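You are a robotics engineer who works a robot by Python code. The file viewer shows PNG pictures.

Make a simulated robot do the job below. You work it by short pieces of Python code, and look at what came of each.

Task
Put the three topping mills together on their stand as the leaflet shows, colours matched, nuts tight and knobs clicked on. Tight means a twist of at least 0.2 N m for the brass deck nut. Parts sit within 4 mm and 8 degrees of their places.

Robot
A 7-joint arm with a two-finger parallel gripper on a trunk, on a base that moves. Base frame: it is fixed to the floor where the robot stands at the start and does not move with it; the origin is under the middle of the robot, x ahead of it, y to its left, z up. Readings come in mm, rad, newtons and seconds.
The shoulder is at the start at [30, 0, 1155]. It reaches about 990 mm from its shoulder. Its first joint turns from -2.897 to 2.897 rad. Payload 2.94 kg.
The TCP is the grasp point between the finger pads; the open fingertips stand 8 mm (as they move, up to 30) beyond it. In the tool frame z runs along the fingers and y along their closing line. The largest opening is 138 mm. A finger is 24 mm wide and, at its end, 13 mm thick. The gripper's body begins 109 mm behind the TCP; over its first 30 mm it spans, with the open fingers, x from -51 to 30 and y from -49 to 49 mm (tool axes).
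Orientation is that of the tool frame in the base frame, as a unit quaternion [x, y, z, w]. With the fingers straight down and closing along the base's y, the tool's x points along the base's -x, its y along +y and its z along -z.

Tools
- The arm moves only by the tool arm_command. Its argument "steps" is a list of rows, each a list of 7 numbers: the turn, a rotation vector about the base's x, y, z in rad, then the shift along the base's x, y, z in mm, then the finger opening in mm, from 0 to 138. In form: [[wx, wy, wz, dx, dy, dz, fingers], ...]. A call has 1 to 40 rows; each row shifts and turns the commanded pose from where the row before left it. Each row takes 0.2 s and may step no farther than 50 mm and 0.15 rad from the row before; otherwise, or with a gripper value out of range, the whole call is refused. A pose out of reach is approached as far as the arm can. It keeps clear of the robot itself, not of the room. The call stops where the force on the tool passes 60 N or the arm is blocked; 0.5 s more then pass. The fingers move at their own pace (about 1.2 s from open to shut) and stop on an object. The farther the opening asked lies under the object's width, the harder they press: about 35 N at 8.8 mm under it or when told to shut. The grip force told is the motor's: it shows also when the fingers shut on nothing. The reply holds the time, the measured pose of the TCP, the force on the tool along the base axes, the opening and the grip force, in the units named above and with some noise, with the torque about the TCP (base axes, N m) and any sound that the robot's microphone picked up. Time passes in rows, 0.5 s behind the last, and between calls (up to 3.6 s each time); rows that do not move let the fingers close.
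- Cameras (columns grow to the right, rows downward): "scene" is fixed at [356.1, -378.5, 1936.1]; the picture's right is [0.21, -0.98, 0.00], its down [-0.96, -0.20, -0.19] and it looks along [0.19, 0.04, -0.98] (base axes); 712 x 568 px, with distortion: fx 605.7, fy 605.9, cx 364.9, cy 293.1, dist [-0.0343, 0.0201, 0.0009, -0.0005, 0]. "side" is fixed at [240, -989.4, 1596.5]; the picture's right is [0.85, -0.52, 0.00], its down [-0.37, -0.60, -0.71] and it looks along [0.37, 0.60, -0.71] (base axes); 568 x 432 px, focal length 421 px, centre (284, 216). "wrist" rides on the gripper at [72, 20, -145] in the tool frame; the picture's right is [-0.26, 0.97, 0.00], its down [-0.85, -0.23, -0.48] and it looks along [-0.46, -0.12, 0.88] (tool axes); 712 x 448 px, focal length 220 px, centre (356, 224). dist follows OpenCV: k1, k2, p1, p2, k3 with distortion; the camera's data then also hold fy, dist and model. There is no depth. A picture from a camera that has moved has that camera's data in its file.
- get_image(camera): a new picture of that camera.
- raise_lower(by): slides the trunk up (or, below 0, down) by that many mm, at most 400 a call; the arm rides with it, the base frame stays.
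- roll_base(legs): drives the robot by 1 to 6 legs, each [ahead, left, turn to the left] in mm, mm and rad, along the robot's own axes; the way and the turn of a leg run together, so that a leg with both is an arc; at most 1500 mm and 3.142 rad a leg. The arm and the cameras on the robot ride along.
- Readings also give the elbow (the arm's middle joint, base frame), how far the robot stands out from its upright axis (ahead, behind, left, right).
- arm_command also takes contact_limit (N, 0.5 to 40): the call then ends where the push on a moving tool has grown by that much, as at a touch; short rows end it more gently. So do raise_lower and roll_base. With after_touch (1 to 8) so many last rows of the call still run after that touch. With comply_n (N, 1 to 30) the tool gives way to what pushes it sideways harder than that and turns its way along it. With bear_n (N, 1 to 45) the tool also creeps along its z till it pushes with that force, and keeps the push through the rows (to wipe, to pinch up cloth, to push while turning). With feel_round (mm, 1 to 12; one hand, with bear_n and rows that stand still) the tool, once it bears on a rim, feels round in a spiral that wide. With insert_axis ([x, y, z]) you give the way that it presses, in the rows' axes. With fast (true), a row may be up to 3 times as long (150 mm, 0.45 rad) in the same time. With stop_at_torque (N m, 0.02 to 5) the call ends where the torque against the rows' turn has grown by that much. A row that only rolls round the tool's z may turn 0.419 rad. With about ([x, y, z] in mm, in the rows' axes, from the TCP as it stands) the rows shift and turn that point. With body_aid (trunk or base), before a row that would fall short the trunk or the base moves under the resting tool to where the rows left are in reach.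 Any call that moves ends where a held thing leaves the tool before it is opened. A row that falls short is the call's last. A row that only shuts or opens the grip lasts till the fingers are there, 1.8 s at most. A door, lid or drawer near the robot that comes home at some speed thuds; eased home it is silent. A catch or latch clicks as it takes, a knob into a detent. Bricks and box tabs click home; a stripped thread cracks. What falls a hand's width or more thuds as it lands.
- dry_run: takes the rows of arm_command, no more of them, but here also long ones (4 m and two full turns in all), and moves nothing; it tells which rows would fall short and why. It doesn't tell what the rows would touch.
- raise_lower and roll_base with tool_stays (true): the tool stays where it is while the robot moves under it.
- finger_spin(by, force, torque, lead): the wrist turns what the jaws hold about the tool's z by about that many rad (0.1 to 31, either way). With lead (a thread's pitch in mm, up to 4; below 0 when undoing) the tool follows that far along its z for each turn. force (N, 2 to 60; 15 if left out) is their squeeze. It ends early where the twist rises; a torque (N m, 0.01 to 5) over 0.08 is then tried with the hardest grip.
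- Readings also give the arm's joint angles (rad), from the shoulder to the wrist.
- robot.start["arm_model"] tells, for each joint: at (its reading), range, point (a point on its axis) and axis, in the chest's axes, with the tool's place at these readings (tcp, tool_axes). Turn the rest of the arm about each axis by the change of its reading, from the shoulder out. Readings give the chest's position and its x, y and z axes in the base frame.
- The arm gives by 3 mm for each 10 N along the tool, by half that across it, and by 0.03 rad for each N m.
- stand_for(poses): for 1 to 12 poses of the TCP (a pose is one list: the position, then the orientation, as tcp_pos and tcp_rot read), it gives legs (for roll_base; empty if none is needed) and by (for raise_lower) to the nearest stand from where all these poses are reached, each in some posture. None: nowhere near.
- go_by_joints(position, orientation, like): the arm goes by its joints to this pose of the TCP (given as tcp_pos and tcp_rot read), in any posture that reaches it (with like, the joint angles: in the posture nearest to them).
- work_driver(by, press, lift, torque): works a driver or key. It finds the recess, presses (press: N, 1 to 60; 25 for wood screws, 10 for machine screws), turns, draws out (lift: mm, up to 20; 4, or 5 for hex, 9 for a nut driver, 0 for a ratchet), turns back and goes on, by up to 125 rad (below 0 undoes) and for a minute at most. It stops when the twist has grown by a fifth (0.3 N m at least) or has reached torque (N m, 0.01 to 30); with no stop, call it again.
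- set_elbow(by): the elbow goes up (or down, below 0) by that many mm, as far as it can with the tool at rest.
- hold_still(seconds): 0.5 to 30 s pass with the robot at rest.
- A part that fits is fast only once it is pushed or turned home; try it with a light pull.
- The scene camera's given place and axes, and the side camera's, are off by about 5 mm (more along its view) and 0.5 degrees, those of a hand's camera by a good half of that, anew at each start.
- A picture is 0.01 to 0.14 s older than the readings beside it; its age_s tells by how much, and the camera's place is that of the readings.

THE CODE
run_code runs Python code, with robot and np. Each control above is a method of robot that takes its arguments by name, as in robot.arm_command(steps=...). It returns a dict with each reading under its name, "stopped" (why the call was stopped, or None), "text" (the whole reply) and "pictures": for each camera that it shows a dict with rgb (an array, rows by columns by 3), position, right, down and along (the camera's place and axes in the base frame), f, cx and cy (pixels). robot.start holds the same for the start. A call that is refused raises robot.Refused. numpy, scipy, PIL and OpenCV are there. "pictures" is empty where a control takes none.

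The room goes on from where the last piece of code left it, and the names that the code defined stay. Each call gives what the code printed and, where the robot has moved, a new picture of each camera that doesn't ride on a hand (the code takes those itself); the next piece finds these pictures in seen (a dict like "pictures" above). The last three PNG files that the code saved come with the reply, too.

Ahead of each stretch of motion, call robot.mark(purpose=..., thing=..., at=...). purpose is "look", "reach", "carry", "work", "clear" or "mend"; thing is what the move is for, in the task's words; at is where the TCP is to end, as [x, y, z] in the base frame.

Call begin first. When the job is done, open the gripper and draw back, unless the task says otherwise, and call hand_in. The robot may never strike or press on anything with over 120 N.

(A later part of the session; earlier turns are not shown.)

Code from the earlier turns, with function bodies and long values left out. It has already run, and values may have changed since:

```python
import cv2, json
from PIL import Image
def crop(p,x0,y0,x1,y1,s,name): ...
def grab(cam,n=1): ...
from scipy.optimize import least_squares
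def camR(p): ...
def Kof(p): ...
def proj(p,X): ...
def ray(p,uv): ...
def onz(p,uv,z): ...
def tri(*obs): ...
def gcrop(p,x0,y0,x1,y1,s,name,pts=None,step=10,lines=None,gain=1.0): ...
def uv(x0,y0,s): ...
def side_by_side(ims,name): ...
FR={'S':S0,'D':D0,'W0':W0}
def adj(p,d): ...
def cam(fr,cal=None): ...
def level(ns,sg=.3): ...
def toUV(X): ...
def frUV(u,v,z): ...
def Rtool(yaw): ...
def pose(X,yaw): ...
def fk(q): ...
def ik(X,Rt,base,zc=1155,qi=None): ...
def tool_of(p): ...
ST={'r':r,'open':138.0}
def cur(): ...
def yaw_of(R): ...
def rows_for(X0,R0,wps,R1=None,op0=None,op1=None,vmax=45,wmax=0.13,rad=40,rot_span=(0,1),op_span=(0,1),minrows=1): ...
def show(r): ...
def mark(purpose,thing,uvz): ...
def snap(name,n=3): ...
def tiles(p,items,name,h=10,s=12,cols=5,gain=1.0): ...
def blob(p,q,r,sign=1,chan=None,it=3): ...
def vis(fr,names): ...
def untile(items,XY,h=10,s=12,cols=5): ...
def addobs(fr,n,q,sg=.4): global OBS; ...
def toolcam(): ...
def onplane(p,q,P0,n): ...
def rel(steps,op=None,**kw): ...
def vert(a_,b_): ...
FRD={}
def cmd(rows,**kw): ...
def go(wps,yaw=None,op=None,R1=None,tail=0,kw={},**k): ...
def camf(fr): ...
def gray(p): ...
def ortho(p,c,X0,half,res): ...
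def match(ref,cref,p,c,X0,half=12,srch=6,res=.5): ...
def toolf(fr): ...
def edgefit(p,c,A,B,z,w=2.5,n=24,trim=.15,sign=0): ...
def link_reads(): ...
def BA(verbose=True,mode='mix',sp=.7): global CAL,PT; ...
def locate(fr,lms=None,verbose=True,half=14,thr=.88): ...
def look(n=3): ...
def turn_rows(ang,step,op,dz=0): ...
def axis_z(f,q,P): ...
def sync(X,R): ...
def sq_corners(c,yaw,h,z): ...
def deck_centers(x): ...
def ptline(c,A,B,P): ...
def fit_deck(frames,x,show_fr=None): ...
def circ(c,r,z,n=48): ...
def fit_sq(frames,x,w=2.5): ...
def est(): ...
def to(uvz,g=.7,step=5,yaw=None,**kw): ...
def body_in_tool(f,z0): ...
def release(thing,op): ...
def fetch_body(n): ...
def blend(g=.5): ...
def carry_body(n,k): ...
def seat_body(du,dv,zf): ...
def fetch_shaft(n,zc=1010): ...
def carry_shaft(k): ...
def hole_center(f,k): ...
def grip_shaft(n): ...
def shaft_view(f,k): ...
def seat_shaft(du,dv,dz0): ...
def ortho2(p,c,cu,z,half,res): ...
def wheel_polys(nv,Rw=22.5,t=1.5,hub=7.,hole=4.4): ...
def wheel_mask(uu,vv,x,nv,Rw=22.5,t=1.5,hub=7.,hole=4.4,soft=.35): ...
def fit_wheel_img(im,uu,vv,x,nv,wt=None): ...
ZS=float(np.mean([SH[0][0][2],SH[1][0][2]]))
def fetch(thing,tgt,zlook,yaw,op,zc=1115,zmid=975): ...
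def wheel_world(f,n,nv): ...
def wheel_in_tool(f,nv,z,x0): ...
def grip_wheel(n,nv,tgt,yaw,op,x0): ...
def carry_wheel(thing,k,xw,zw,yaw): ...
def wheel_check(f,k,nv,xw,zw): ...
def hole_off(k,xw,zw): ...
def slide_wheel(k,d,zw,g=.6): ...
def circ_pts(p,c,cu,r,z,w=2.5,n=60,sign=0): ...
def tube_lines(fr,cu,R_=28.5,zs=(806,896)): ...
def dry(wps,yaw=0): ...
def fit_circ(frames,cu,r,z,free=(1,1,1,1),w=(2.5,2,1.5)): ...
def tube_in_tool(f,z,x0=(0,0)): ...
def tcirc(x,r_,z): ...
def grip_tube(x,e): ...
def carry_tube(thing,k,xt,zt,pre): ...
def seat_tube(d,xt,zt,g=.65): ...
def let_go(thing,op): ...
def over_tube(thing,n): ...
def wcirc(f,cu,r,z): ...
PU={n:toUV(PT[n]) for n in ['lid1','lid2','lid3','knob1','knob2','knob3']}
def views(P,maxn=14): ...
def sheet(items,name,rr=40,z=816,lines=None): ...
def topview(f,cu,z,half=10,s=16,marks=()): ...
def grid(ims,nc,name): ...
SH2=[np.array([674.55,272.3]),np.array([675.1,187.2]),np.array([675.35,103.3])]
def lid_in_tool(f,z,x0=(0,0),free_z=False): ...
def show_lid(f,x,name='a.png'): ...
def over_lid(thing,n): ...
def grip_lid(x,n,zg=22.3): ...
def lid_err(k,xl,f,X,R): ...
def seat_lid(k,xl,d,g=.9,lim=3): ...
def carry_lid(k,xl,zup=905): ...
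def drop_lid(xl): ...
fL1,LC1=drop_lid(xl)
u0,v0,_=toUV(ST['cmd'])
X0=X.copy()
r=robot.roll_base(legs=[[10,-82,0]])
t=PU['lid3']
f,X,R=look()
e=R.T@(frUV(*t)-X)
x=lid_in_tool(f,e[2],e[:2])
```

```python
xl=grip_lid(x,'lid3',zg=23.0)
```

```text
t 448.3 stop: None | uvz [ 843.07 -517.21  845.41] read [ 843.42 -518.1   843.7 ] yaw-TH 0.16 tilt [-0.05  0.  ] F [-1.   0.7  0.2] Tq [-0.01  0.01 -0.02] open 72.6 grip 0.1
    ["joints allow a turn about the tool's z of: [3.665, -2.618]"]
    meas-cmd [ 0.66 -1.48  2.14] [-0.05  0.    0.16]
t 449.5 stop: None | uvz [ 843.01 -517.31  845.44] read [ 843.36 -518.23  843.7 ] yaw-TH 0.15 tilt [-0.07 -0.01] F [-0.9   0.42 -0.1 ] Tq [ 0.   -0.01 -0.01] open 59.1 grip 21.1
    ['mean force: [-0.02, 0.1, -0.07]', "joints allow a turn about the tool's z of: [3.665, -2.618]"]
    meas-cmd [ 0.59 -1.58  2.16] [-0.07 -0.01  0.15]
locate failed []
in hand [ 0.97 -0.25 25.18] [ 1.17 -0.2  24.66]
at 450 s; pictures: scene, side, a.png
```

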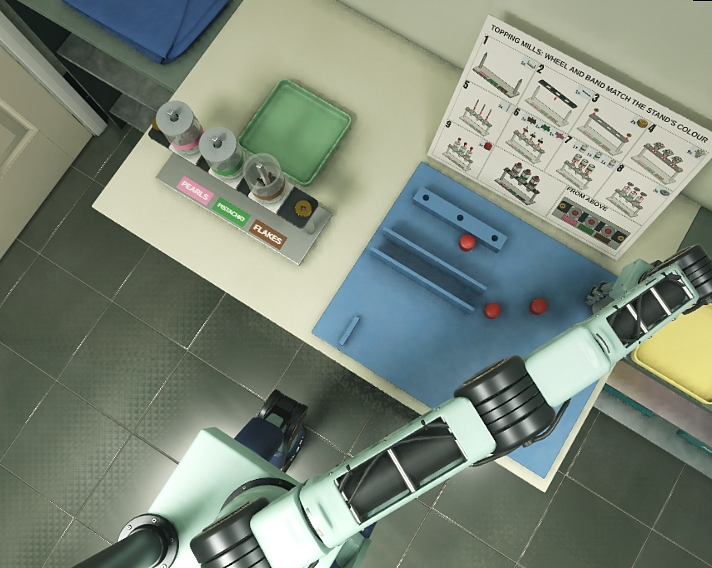

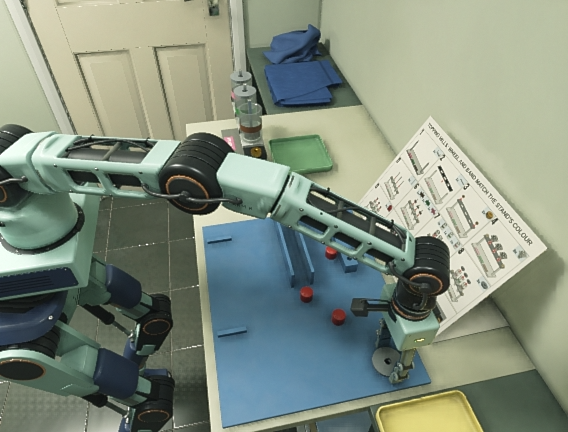

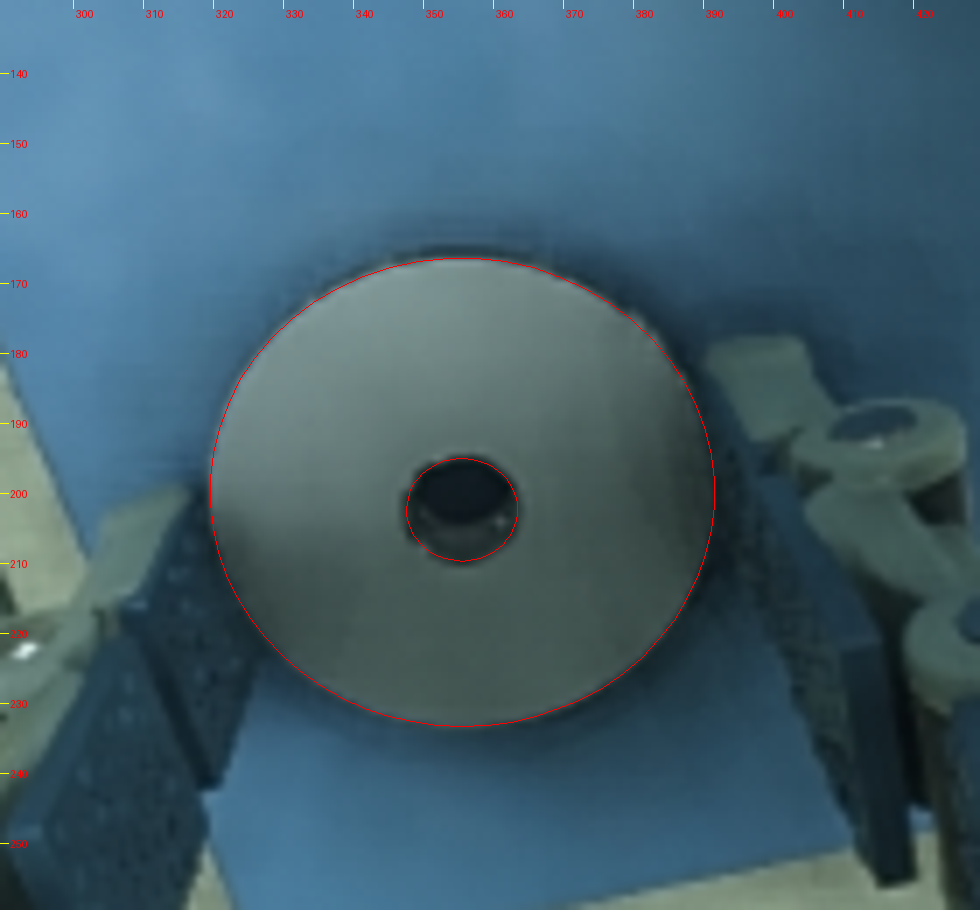

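```python
xl=np.array([1.1,-.2,24.8])
d=carry_lid(2,xl)
f=ST['f']
gcrop(FR[f],380,100,520,240,7,'b.png',lines=[wcirc(f,LC1,30,1035.5),wcirc(f,LC1,30,1029.5)])
```

```text
t 454.0 stop: None | uvz [ 674.9   103.89 1093.26] read [ 675.26  105.26 1093.5 ] yaw-TH 0.09 tilt [-0.06 -0.03] F [-0.52 -0.61  0.5 ] Tq [-0.01  0.01  0.03] open 59.1 grip 21.3
    ["joints allow a turn about the tool's z of: [2.618, -4.189]"]
    meas-cmd [-1.55  0.39 -2.2 ] [-0.06 -0.03 -0.01]
W115 located [ 675.39  104.76 1093.82] yaw 0.10 tilt [-0.05 -0.04] n 8 rms 0.14
in hand [ 1.39 -0.29 24.8 ] shaft - hole [ 1.33 -1.14] plug bottom over shaft top 0.4
at 454 s; pictures: scene, side, a.png, b.png
```

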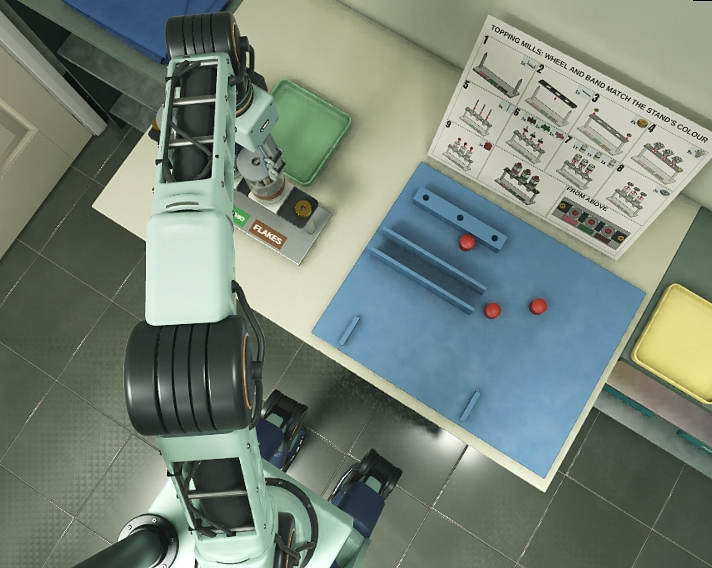

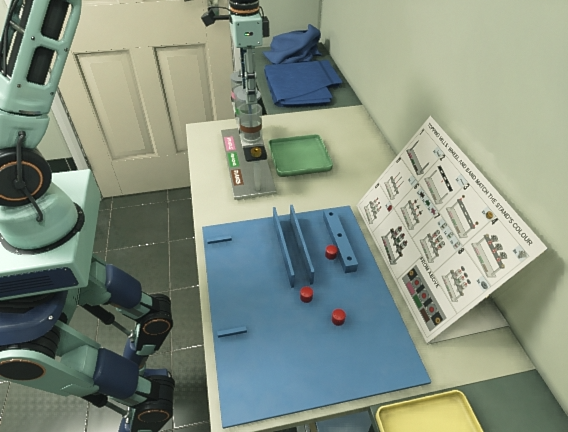

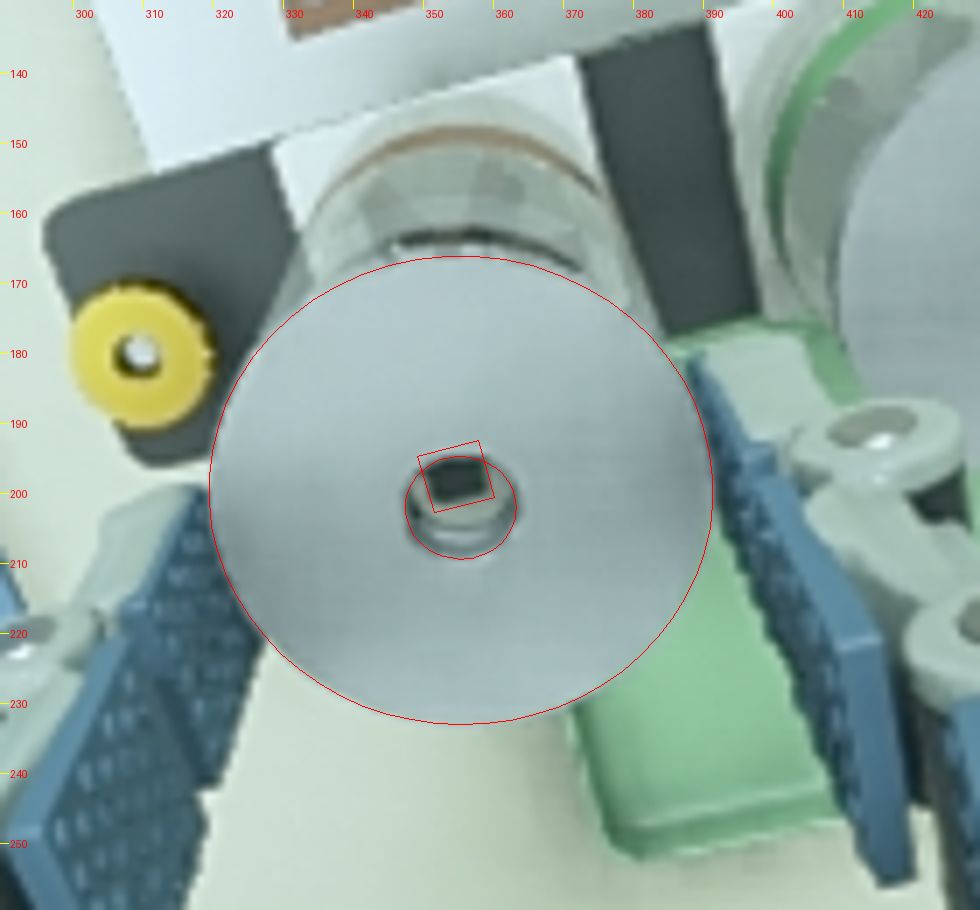

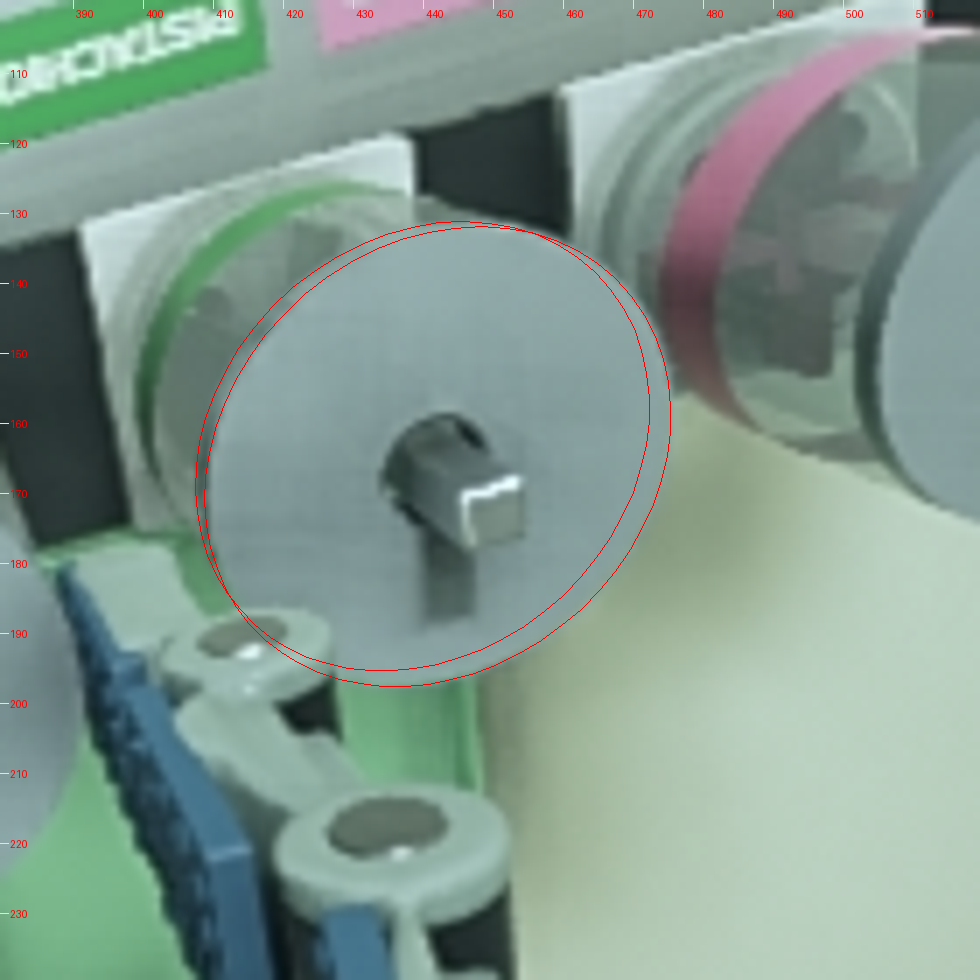

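```python
rel([(d[0]*.6,d[1]*.6,-2),(0,0,-2)],contact_limit=3)
f,X,R=look(); d=lid_err(2,xl,f,X,R)
```

```text
t 454.8 stop: None | uvz [ 677.22  103.58 1091.07] read [ 676.88  103.72 1090.2 ] yaw-TH 0.17 tilt [-0.07  0.04] F [ 0.02 -0.63  0.4 ] Tq [-0.07 -0.01  0.01] open 59.1 grip 20.8
    ["joints allow a turn about the tool's z of: [2.618, -4.189]"]
    meas-cmd [-0.03  0.77 -0.39] [-0.07  0.04  0.07]
W116 located [ 677.34  103.83 1090.84] yaw 0.15 tilt [-0.07  0.03] n 8 rms 0.13
in hand [ 1.36 -0.25 24.8 ] shaft - hole [-0.61 -0.24] plug bottom over shaft top -2.6
at 455 s; pictures: scene, side, a.png
```

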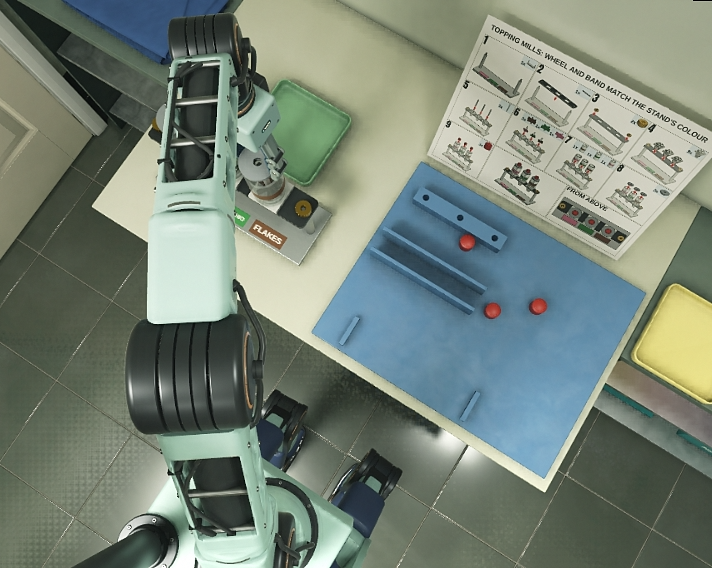

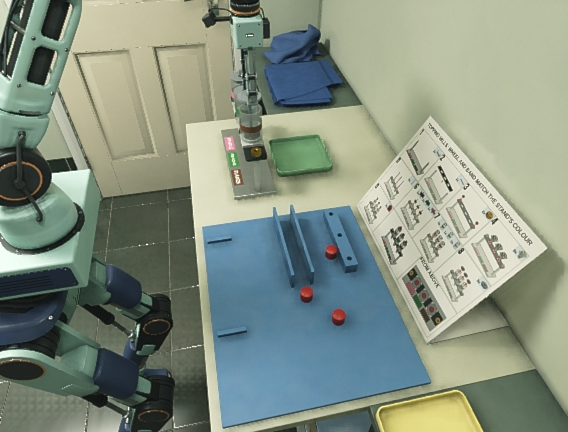

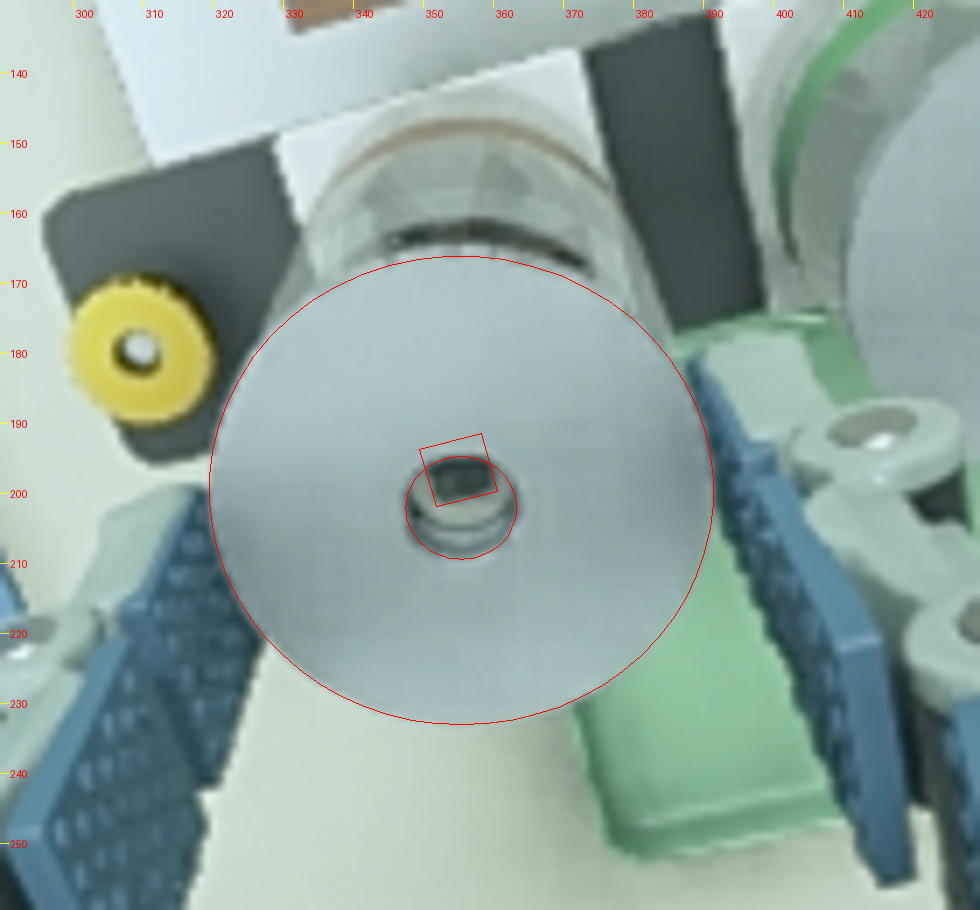

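```python
d=seat_lid(2,xl,np.array([-.6,.4,0]),g=.6)
```

```text
t 457.5 stop: stopped in row 10: the force on the tool changed by as much as was asked; the commanded pose now lies on the row's line, as far along as the tool got | uvz [ 676.21  102.75 1059.63] read [ 676.22  102.32 1059.1 ] yaw-TH 0.16 tilt [-0.08 -0.08] F [-0.34  0.94  0.5 ] Tq [0. 0. 0.] open 59.1 grip 20.8
    ["joints allow a turn about the tool's z of: [3.142, -4.189]", "stopped in row 10: the force on the tool changed by as much as was asked; the commanded pose now lies on the row's line, as far along as the tool got"]
    meas-cmd [0. 0. 0.] [0. 0. 0.]
W117 located [ 675.28  102.6  1060.11] yaw 0.13 tilt [-0.08 -0.04] n 8 rms 0.13
in hand [ 2.87  0.28 22.01] lid top z 1038.1
in hand [ 1.31 -0.3  24.8 ] shaft - hole [1.35 1.05] plug bottom over shaft top -33.4
at 458 s; pictures: scene, side, a.png
```

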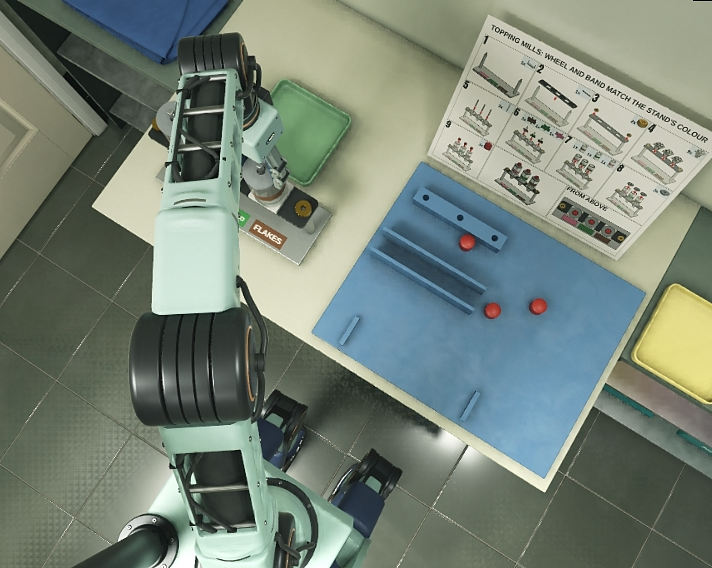

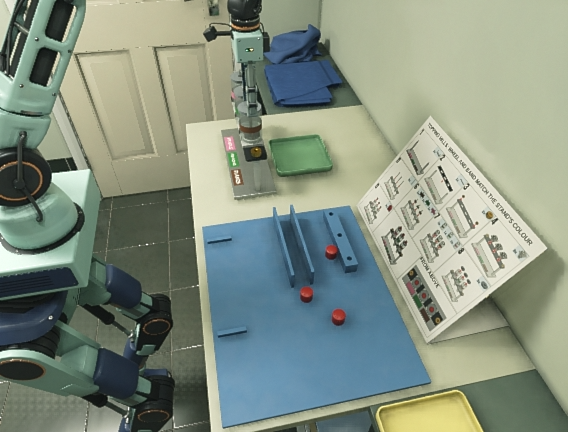

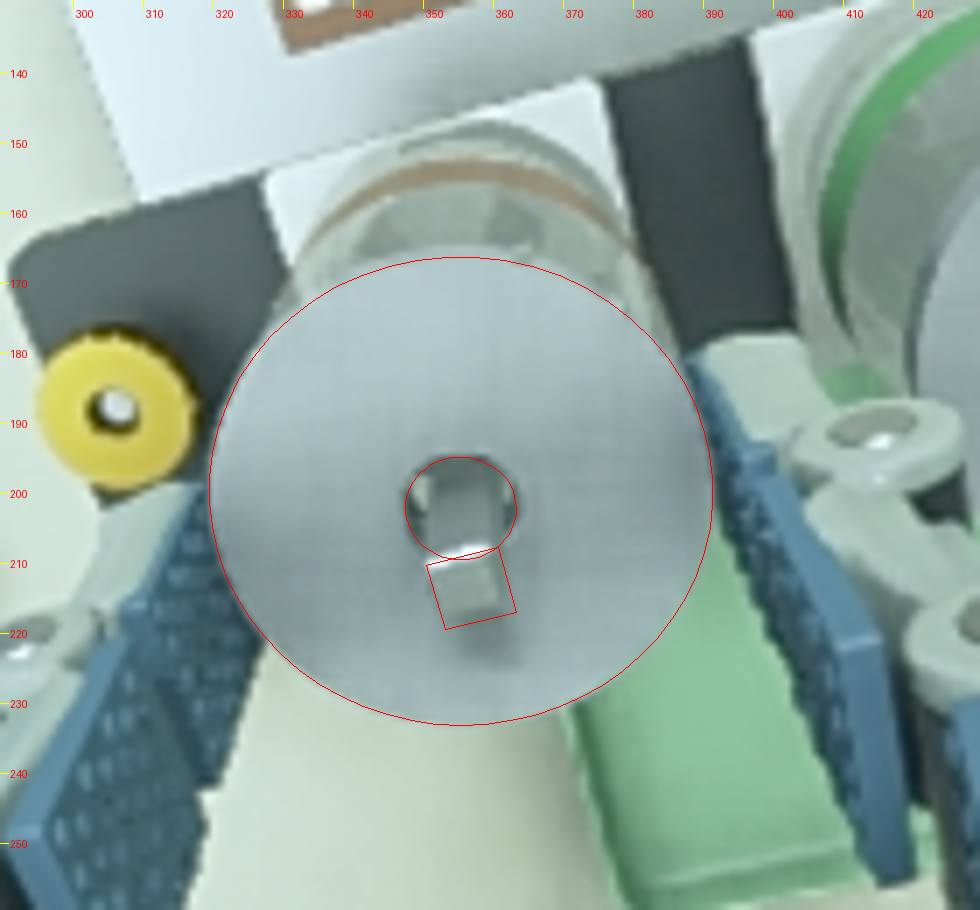

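```python
fL2,LC2=drop_lid(xl)
for f in ['W94','W95','W113','W114','W84','W83']:
    pass
ims=[Image.fromarray(FR[f]['rgb']) for f in ['W95','W113','W26','W62']]
grid(ims,2,'b.png')
p=grab('scene',6); gcrop(p,425,10,712,265,4,'c.png')
```

```text
t 458.1 stop: None | uvz [ 674.9   101.83 1061.11] read [ 675.13  102.67 1060.1 ] yaw-TH 0.11 tilt [-0.09  0.09] F [-0.21 -0.29  0.2 ] Tq [ 0.   -0.01  0.02] open 67.6 grip 0.0
    ["joints allow a turn about the tool's z of: [3.142, -4.189]"]
    meas-cmd [-0.38 -0.77  0.01] [-0.01  0.13 -0.02]
W118 located [ 675.62  102.49 1060.65] yaw 0.12 tilt [-0.09  0.07] n 8 rms 0.12
[ 1.52 -0.02 25.15] [ 674.07  102.43 1035.5 ]
at 458 s; pictures: scene, side, a.png, b.png, c.png
```

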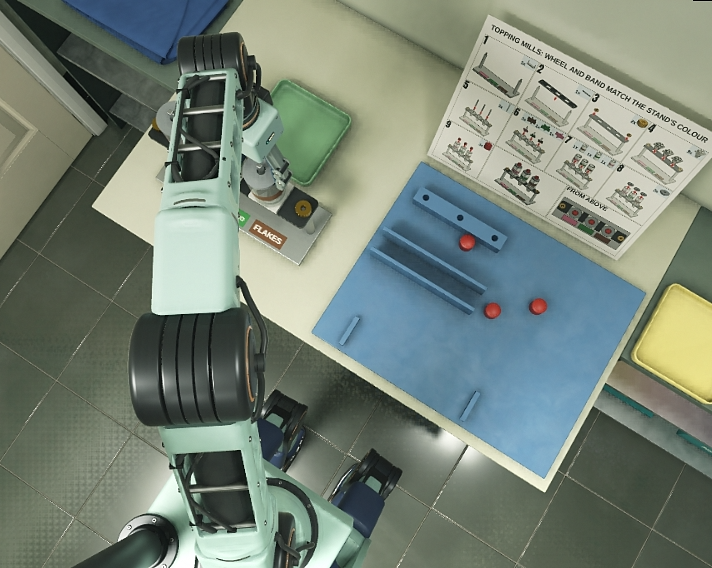

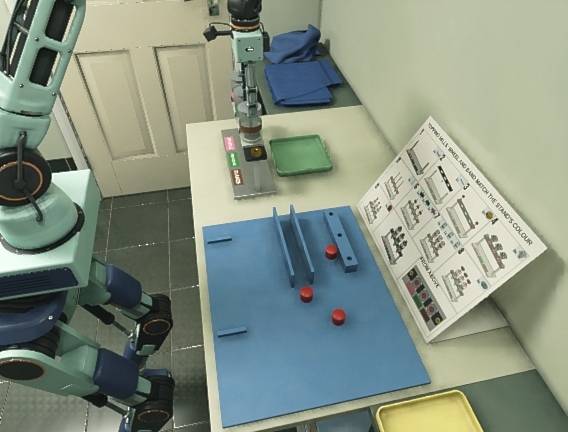

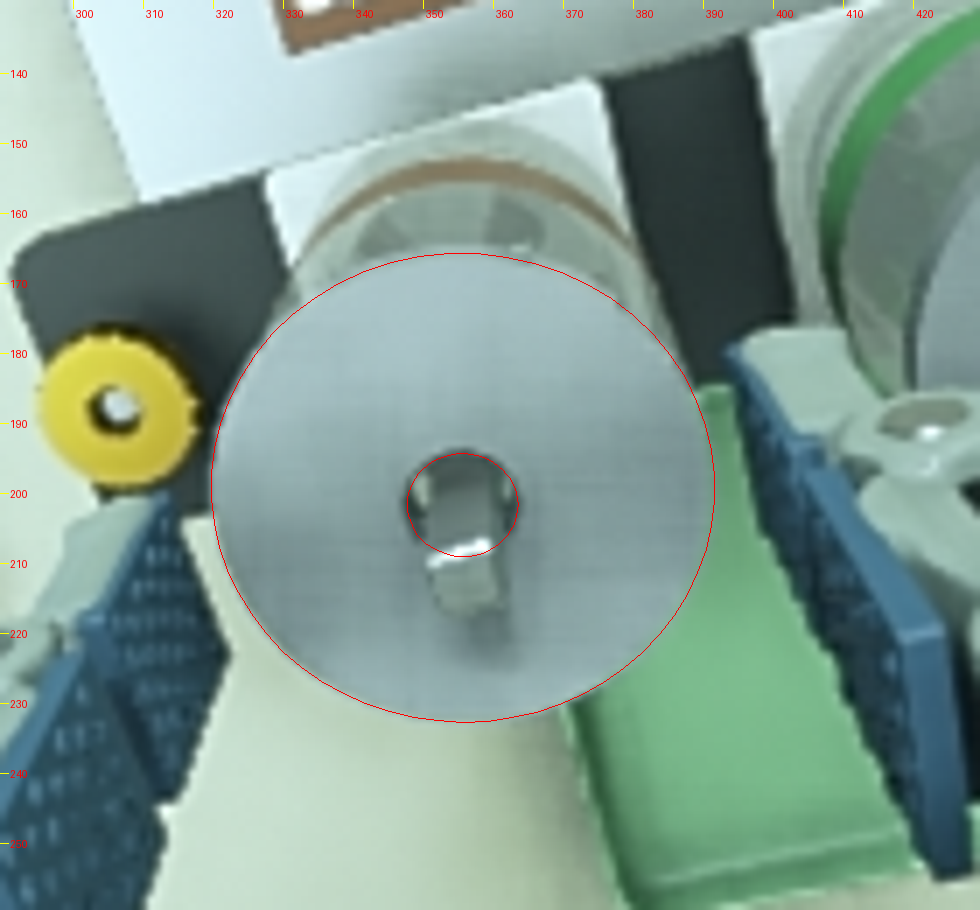

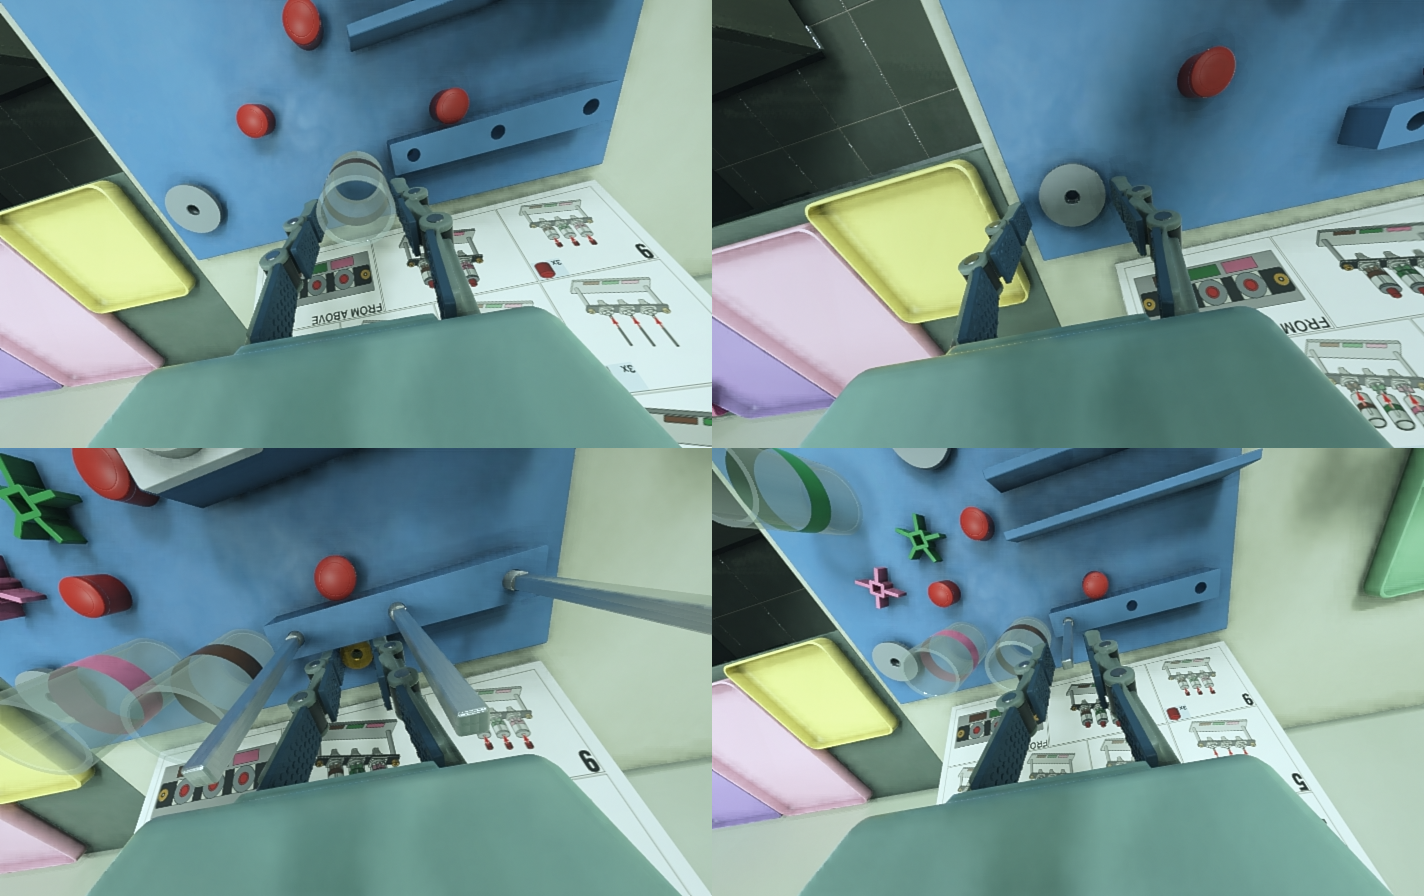

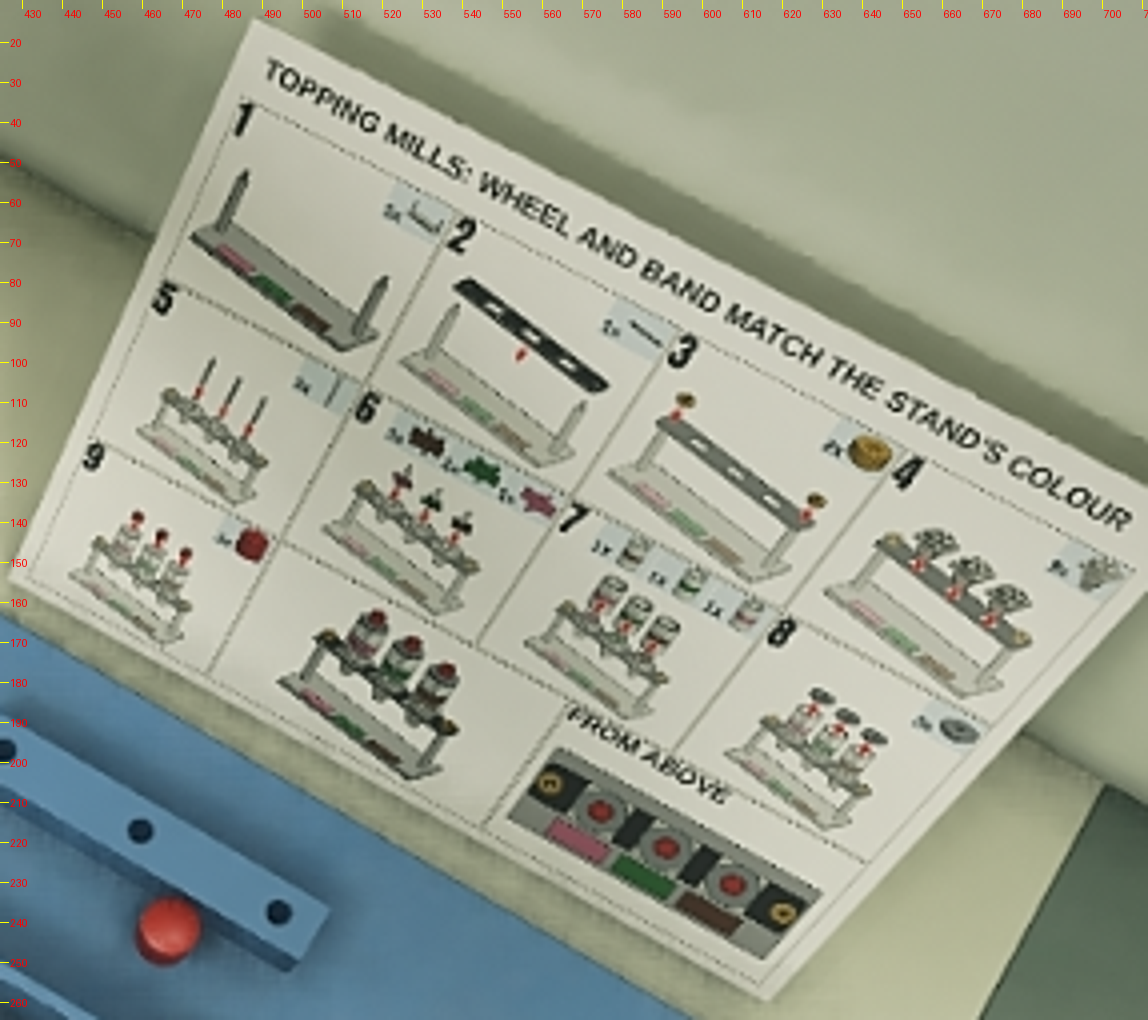

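```python
ims=[gcrop(FR['W113'],590,205,712,315,5,None).rotate(180).resize((660,600)),gcrop(FR['W26'],290,250,420,345,5,None).rotate(180).resize((660,600)),gcrop(FR['W95'],505,185,615,290,5,None).rotate(180).resize((660,600)),gcrop(FR['W114'],590,205,712,315,5,None).rotate(180).resize((660,600))]
grid(ims,2,'a.png')
# knob silhouettes
def red_mask(p):
    g=p['f32']; return g[...,0]-.5*(g[...,1]+g[...,2])
def knob_hull(c,C,ax,r,h):
    t=np.linspace(0,2*np.pi,90,endpoint=False); e1=np.cross(ax,[1,.3,0]); e1/=np.linalg.norm(e1); e2=np.cross(ax,e1)
    ring=lambda rr,zz:C+ax*zz+rr*(np.cos(t)[:,None]*e1+np.sin(t)[:,None]*e2)
    q=proj(c,np.r_[ring(r-.8,0),ring(r,-.8),ring(r,-h)]); H=cv2.convexHull(q.astype(np.float32))[:,0]; return H.astype(float)
def knob_edge(p,H,w=3):
    g=p['f32'].astype(np.float32); ch=(g[...,0]-g[...,2])/(g.sum(2)+30)*255
    cen=H.mean(0); out=[]
    Hc=np.r_[H,H[:1]]; s=np.r_[0,np.cumsum(np.linalg.norm(np.diff(Hc,axis=0),axis=1))]
    ss=np.linspace(0,s[-1],70,endpoint=False); Q=np.c_[np.interp(ss,s,Hc[:,0]),np.interp(ss,s,Hc[:,1])]
    tg=np.roll(Q,-1,0)-np.roll(Q,1,0); tg/=np.linalg.norm(tg,axis=1,keepdims=True); nn=np.c_[tg[:,1],-tg[:,0]]; nn*=np.sign(((Q-cen)*nn).sum(1))[:,None]
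    ts=np.arange(-w,w+.01,.25); rb=(g[...,0]-g[...,2]).astype(np.float32)
    for q,n_ in zip(Q,nn):
        pr=cv2.remap(rb,(q[0]+ts*n_[0]).astype(np.float32)[None],(q[1]+ts*n_[1]).astype(np.float32)[None],cv2.INTER_CUBIC)[0]
        m=-np.gradient(pr); j=m.argmax()
        if 1<j<len(ts)-2 and m[j]>1.5:
            ww=np.clip(m[max(0,j-5):j+6]-.4*m[j],0,None); out.append(q+n_*(ww*ts[max(0,j-5):j+6]).sum()/ww.sum())
    return np.array(out)
def hull_dist(H,P): 
    H=H.astype(np.float32); return np.array([cv2.pointPolygonTest(H,(float(a),float(b)),True) for a,b in P])
def fit_knob(frames,x0,free,zb=None):
    x=np.array(x0,float); fr_=np.array(free,bool); up=np.array([0,0,1.])
    for w_ in (3.5,2.5,2.5):
        E=[(camf(f),knob_edge(FR[f],knob_hull(camf(f),frUV(*x[:3]),up,x[3],x[4]),w_)) for f in frames]
        def res(y):
            xx=x.copy(); xx[fr_]=y
            return np.concatenate([hull_dist(knob_hull(c,frUV(*xx[:3]),up,xx[3],xx[4]),P) for c,P in E])/.3
        s=least_squares(res,x[fr_],loss='cauchy',diff_step=None,x_scale=1,jac=lambda y:np.stack([(res(y+.05*e)-res(y-.05*e))/.1 for e in np.eye(len(y))],1)); x[fr_]=s.x
    return x
KN={}
for n,fs in [('knob1',['W26','W24','W74','W95','W62','W94']),('knob2',['W74','W73','W105','W106','W94','W62']),('knob3',['W69','W84','W95','W113','W26','W114'])]:
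    KN[n]=fit_knob(fs,[PU[n][0],PU[n][1],829,14.3,23.5],(1,1,1,1,1)); print(n,KN[n])
```

```text
knob1 [ 812.04 -230.1   827.49   13.98   19.92]
knob2 [ 724.55 -335.69  829.65   13.88   22.57]
knob3 [ 776.84 -404.51  829.38   13.84   22.79]
at 458 s; pictures: a.png
```

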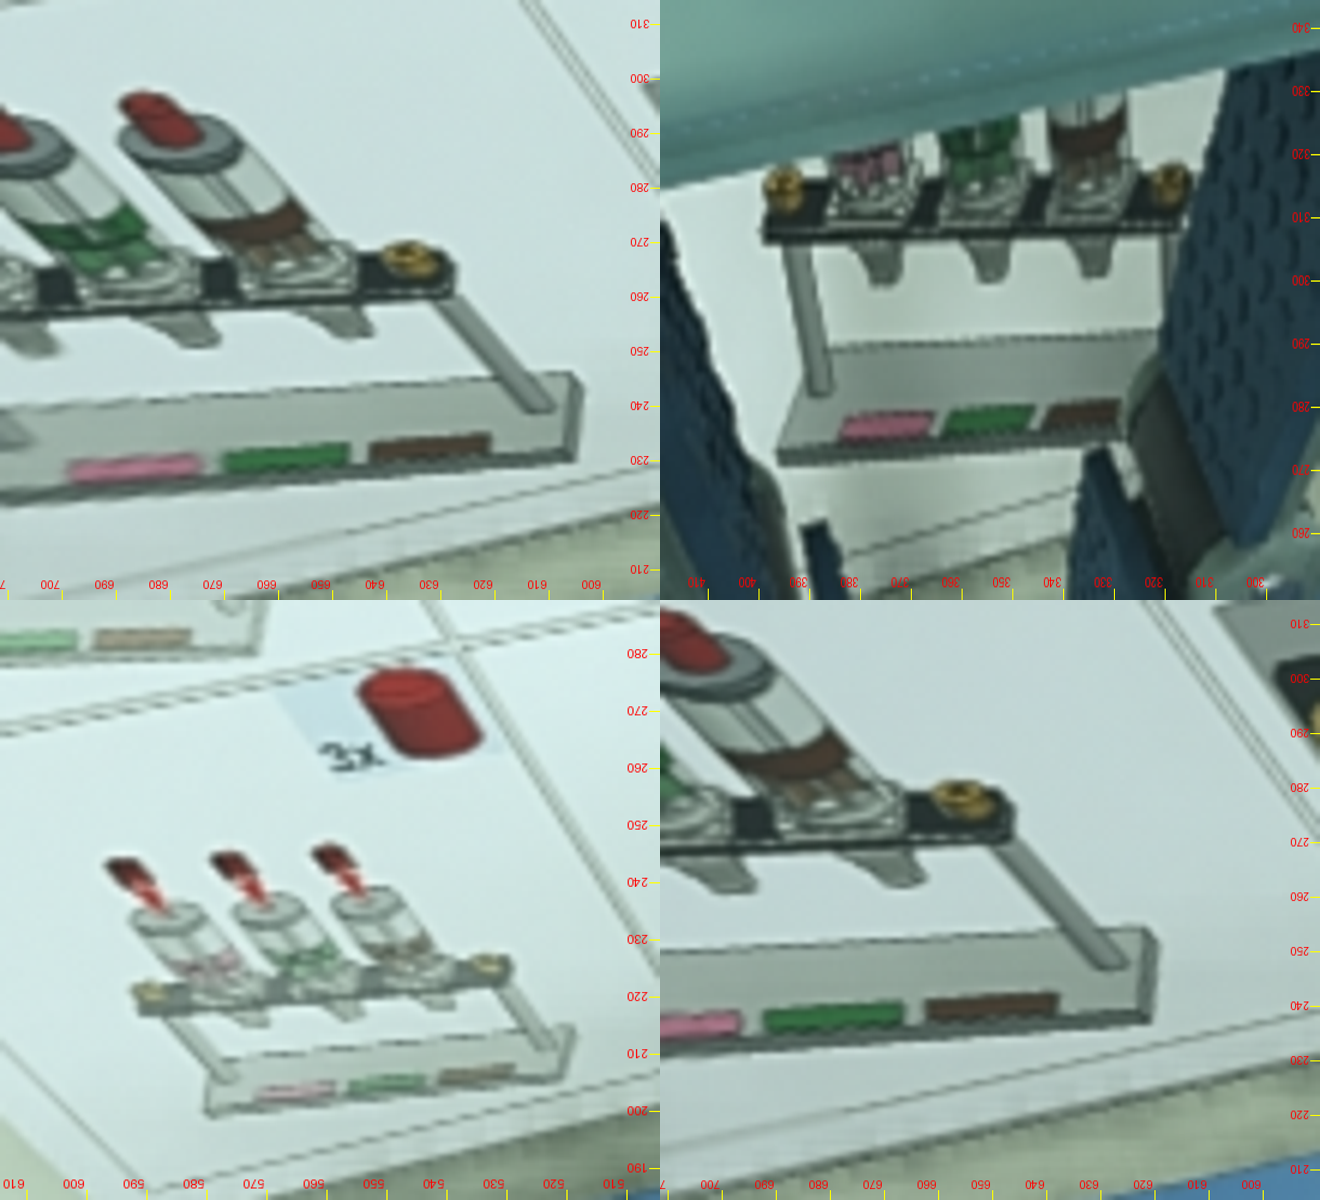

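```python
SF=[['W104','W107','W110','W118'],['W110','W115','W118','W111'],['W118','W117','W111','W112']]
grid([topview(f,SH2[k],ZS,marks=[(SH2[k][0],SH2[k][1],0)]) for k in range(3) for f in SF[k]],4,'a.png')
```

```text
at 458 s; pictures: a.png
```

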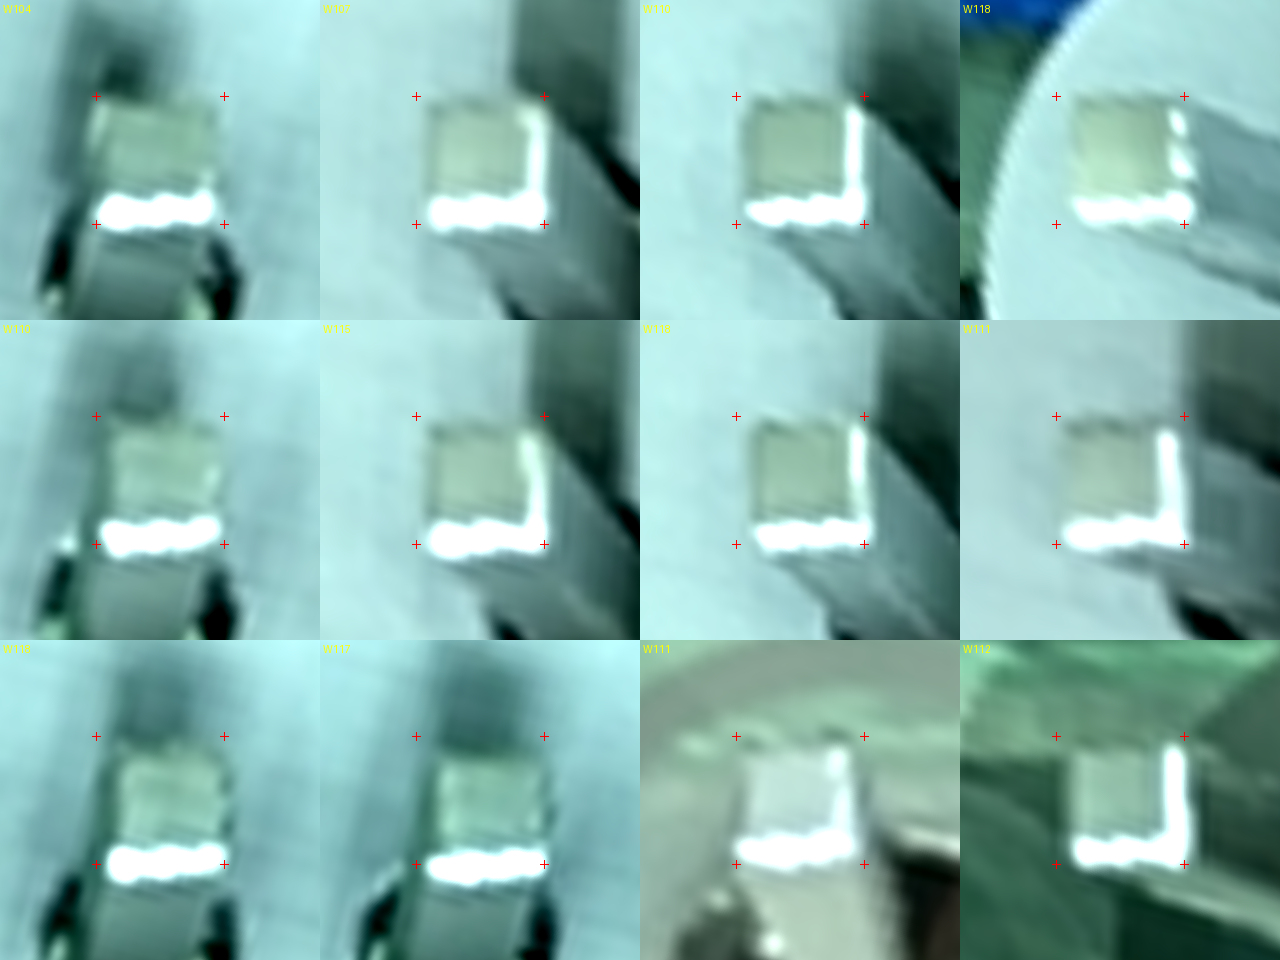

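```python
SH3=[np.array([674.55,272.2]),np.array([674.95,186.9]),np.array([674.65,102.9])]
RK,HK,ZK=13.9,23.5,829.5
KU={'knob1':np.array([811.7,-229.9,ZK]),'knob2':np.array([724.55,-335.7,ZK]),'knob3':np.array([776.8,-404.5,ZK])}
def knob_in_tool(f,x0,free=(1,1,0),mask_side=False):
    tc=toolcam(); x=np.array(x0,float); fr_=np.array(free,bool); up=np.array([0,0,-1.])
    for w_ in (4.5,3,2.5):
        P=knob_edge(FR[f],knob_hull(tc,x,up,RK,HK),w_)
        def res(y):
            xx=x.copy(); xx[fr_]=y
            return np.r_[hull_dist(knob_hull(tc,xx,up,RK,HK),P)/.3,(xx[2]-x0[2])/2]
        s=least_squares(res,x[fr_],loss='cauchy',jac=lambda y:np.stack([(res(y+.05*e)-res(y-.05*e))/.1 for e in np.eye(len(y))],1)); x[fr_]=s.x
    return x
def show_knob(f,x,name='a.png',extra=[]):
    H=knob_hull(toolcam(),np.array(x),np.array([0,0,-1.]),RK,HK)
    gcrop(FR[f],310,150,405,245,10,name,lines=[np.r_[H,H[:1]],tcirc(x,RK,x[2])]+extra,gain=1.2)
def over_knob(n,zc=1118):
    t=KU[n]; u0,v0,z0=toUV(ST['cmd']); tgt=(t[0],t[1],843.5); mark('reach','red knob',tgt)
    go([(u0,v0,zc),(u0+.25*(t[0]-u0),min(v0-60,20),zc-5),(t[0],t[1],935),(t[0],t[1],872)],yaw=0,op=42,rad=[22,60,30],op_span=(.2,.7),rot_span=(.1,.8))
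    f,X,R=look(); e=R.T@(frUV(*t)-X); x=knob_in_tool(f,e); print(e,x,knob_in_tool(f,x,(1,1,1))); show_knob(f,x,'b.png'); return x
x=over_knob('knob1')
```

```text
t 461.6 stop: None | uvz [ 812.8  -232.19  870.37] read [ 813.1  -231.42  868.7 ] yaw-TH -0.19 tilt [-0.28 -0.06] F [0.02 0.54 0.7 ] Tq [ 0.    0.   -0.01] open 42.0 grip 0.0
    ["joints allow a turn about the tool's z of: [3.665, -3.491]"]
    meas-cmd [ 1.1  -2.29 -1.63] [-0.28 -0.06 -0.19]
locate failed []
[ 1.31  2.06 39.94] [-0.06  2.63 39.94] [-0.65  2.54 41.66]
at 462 s; pictures: scene, side, b.png
```

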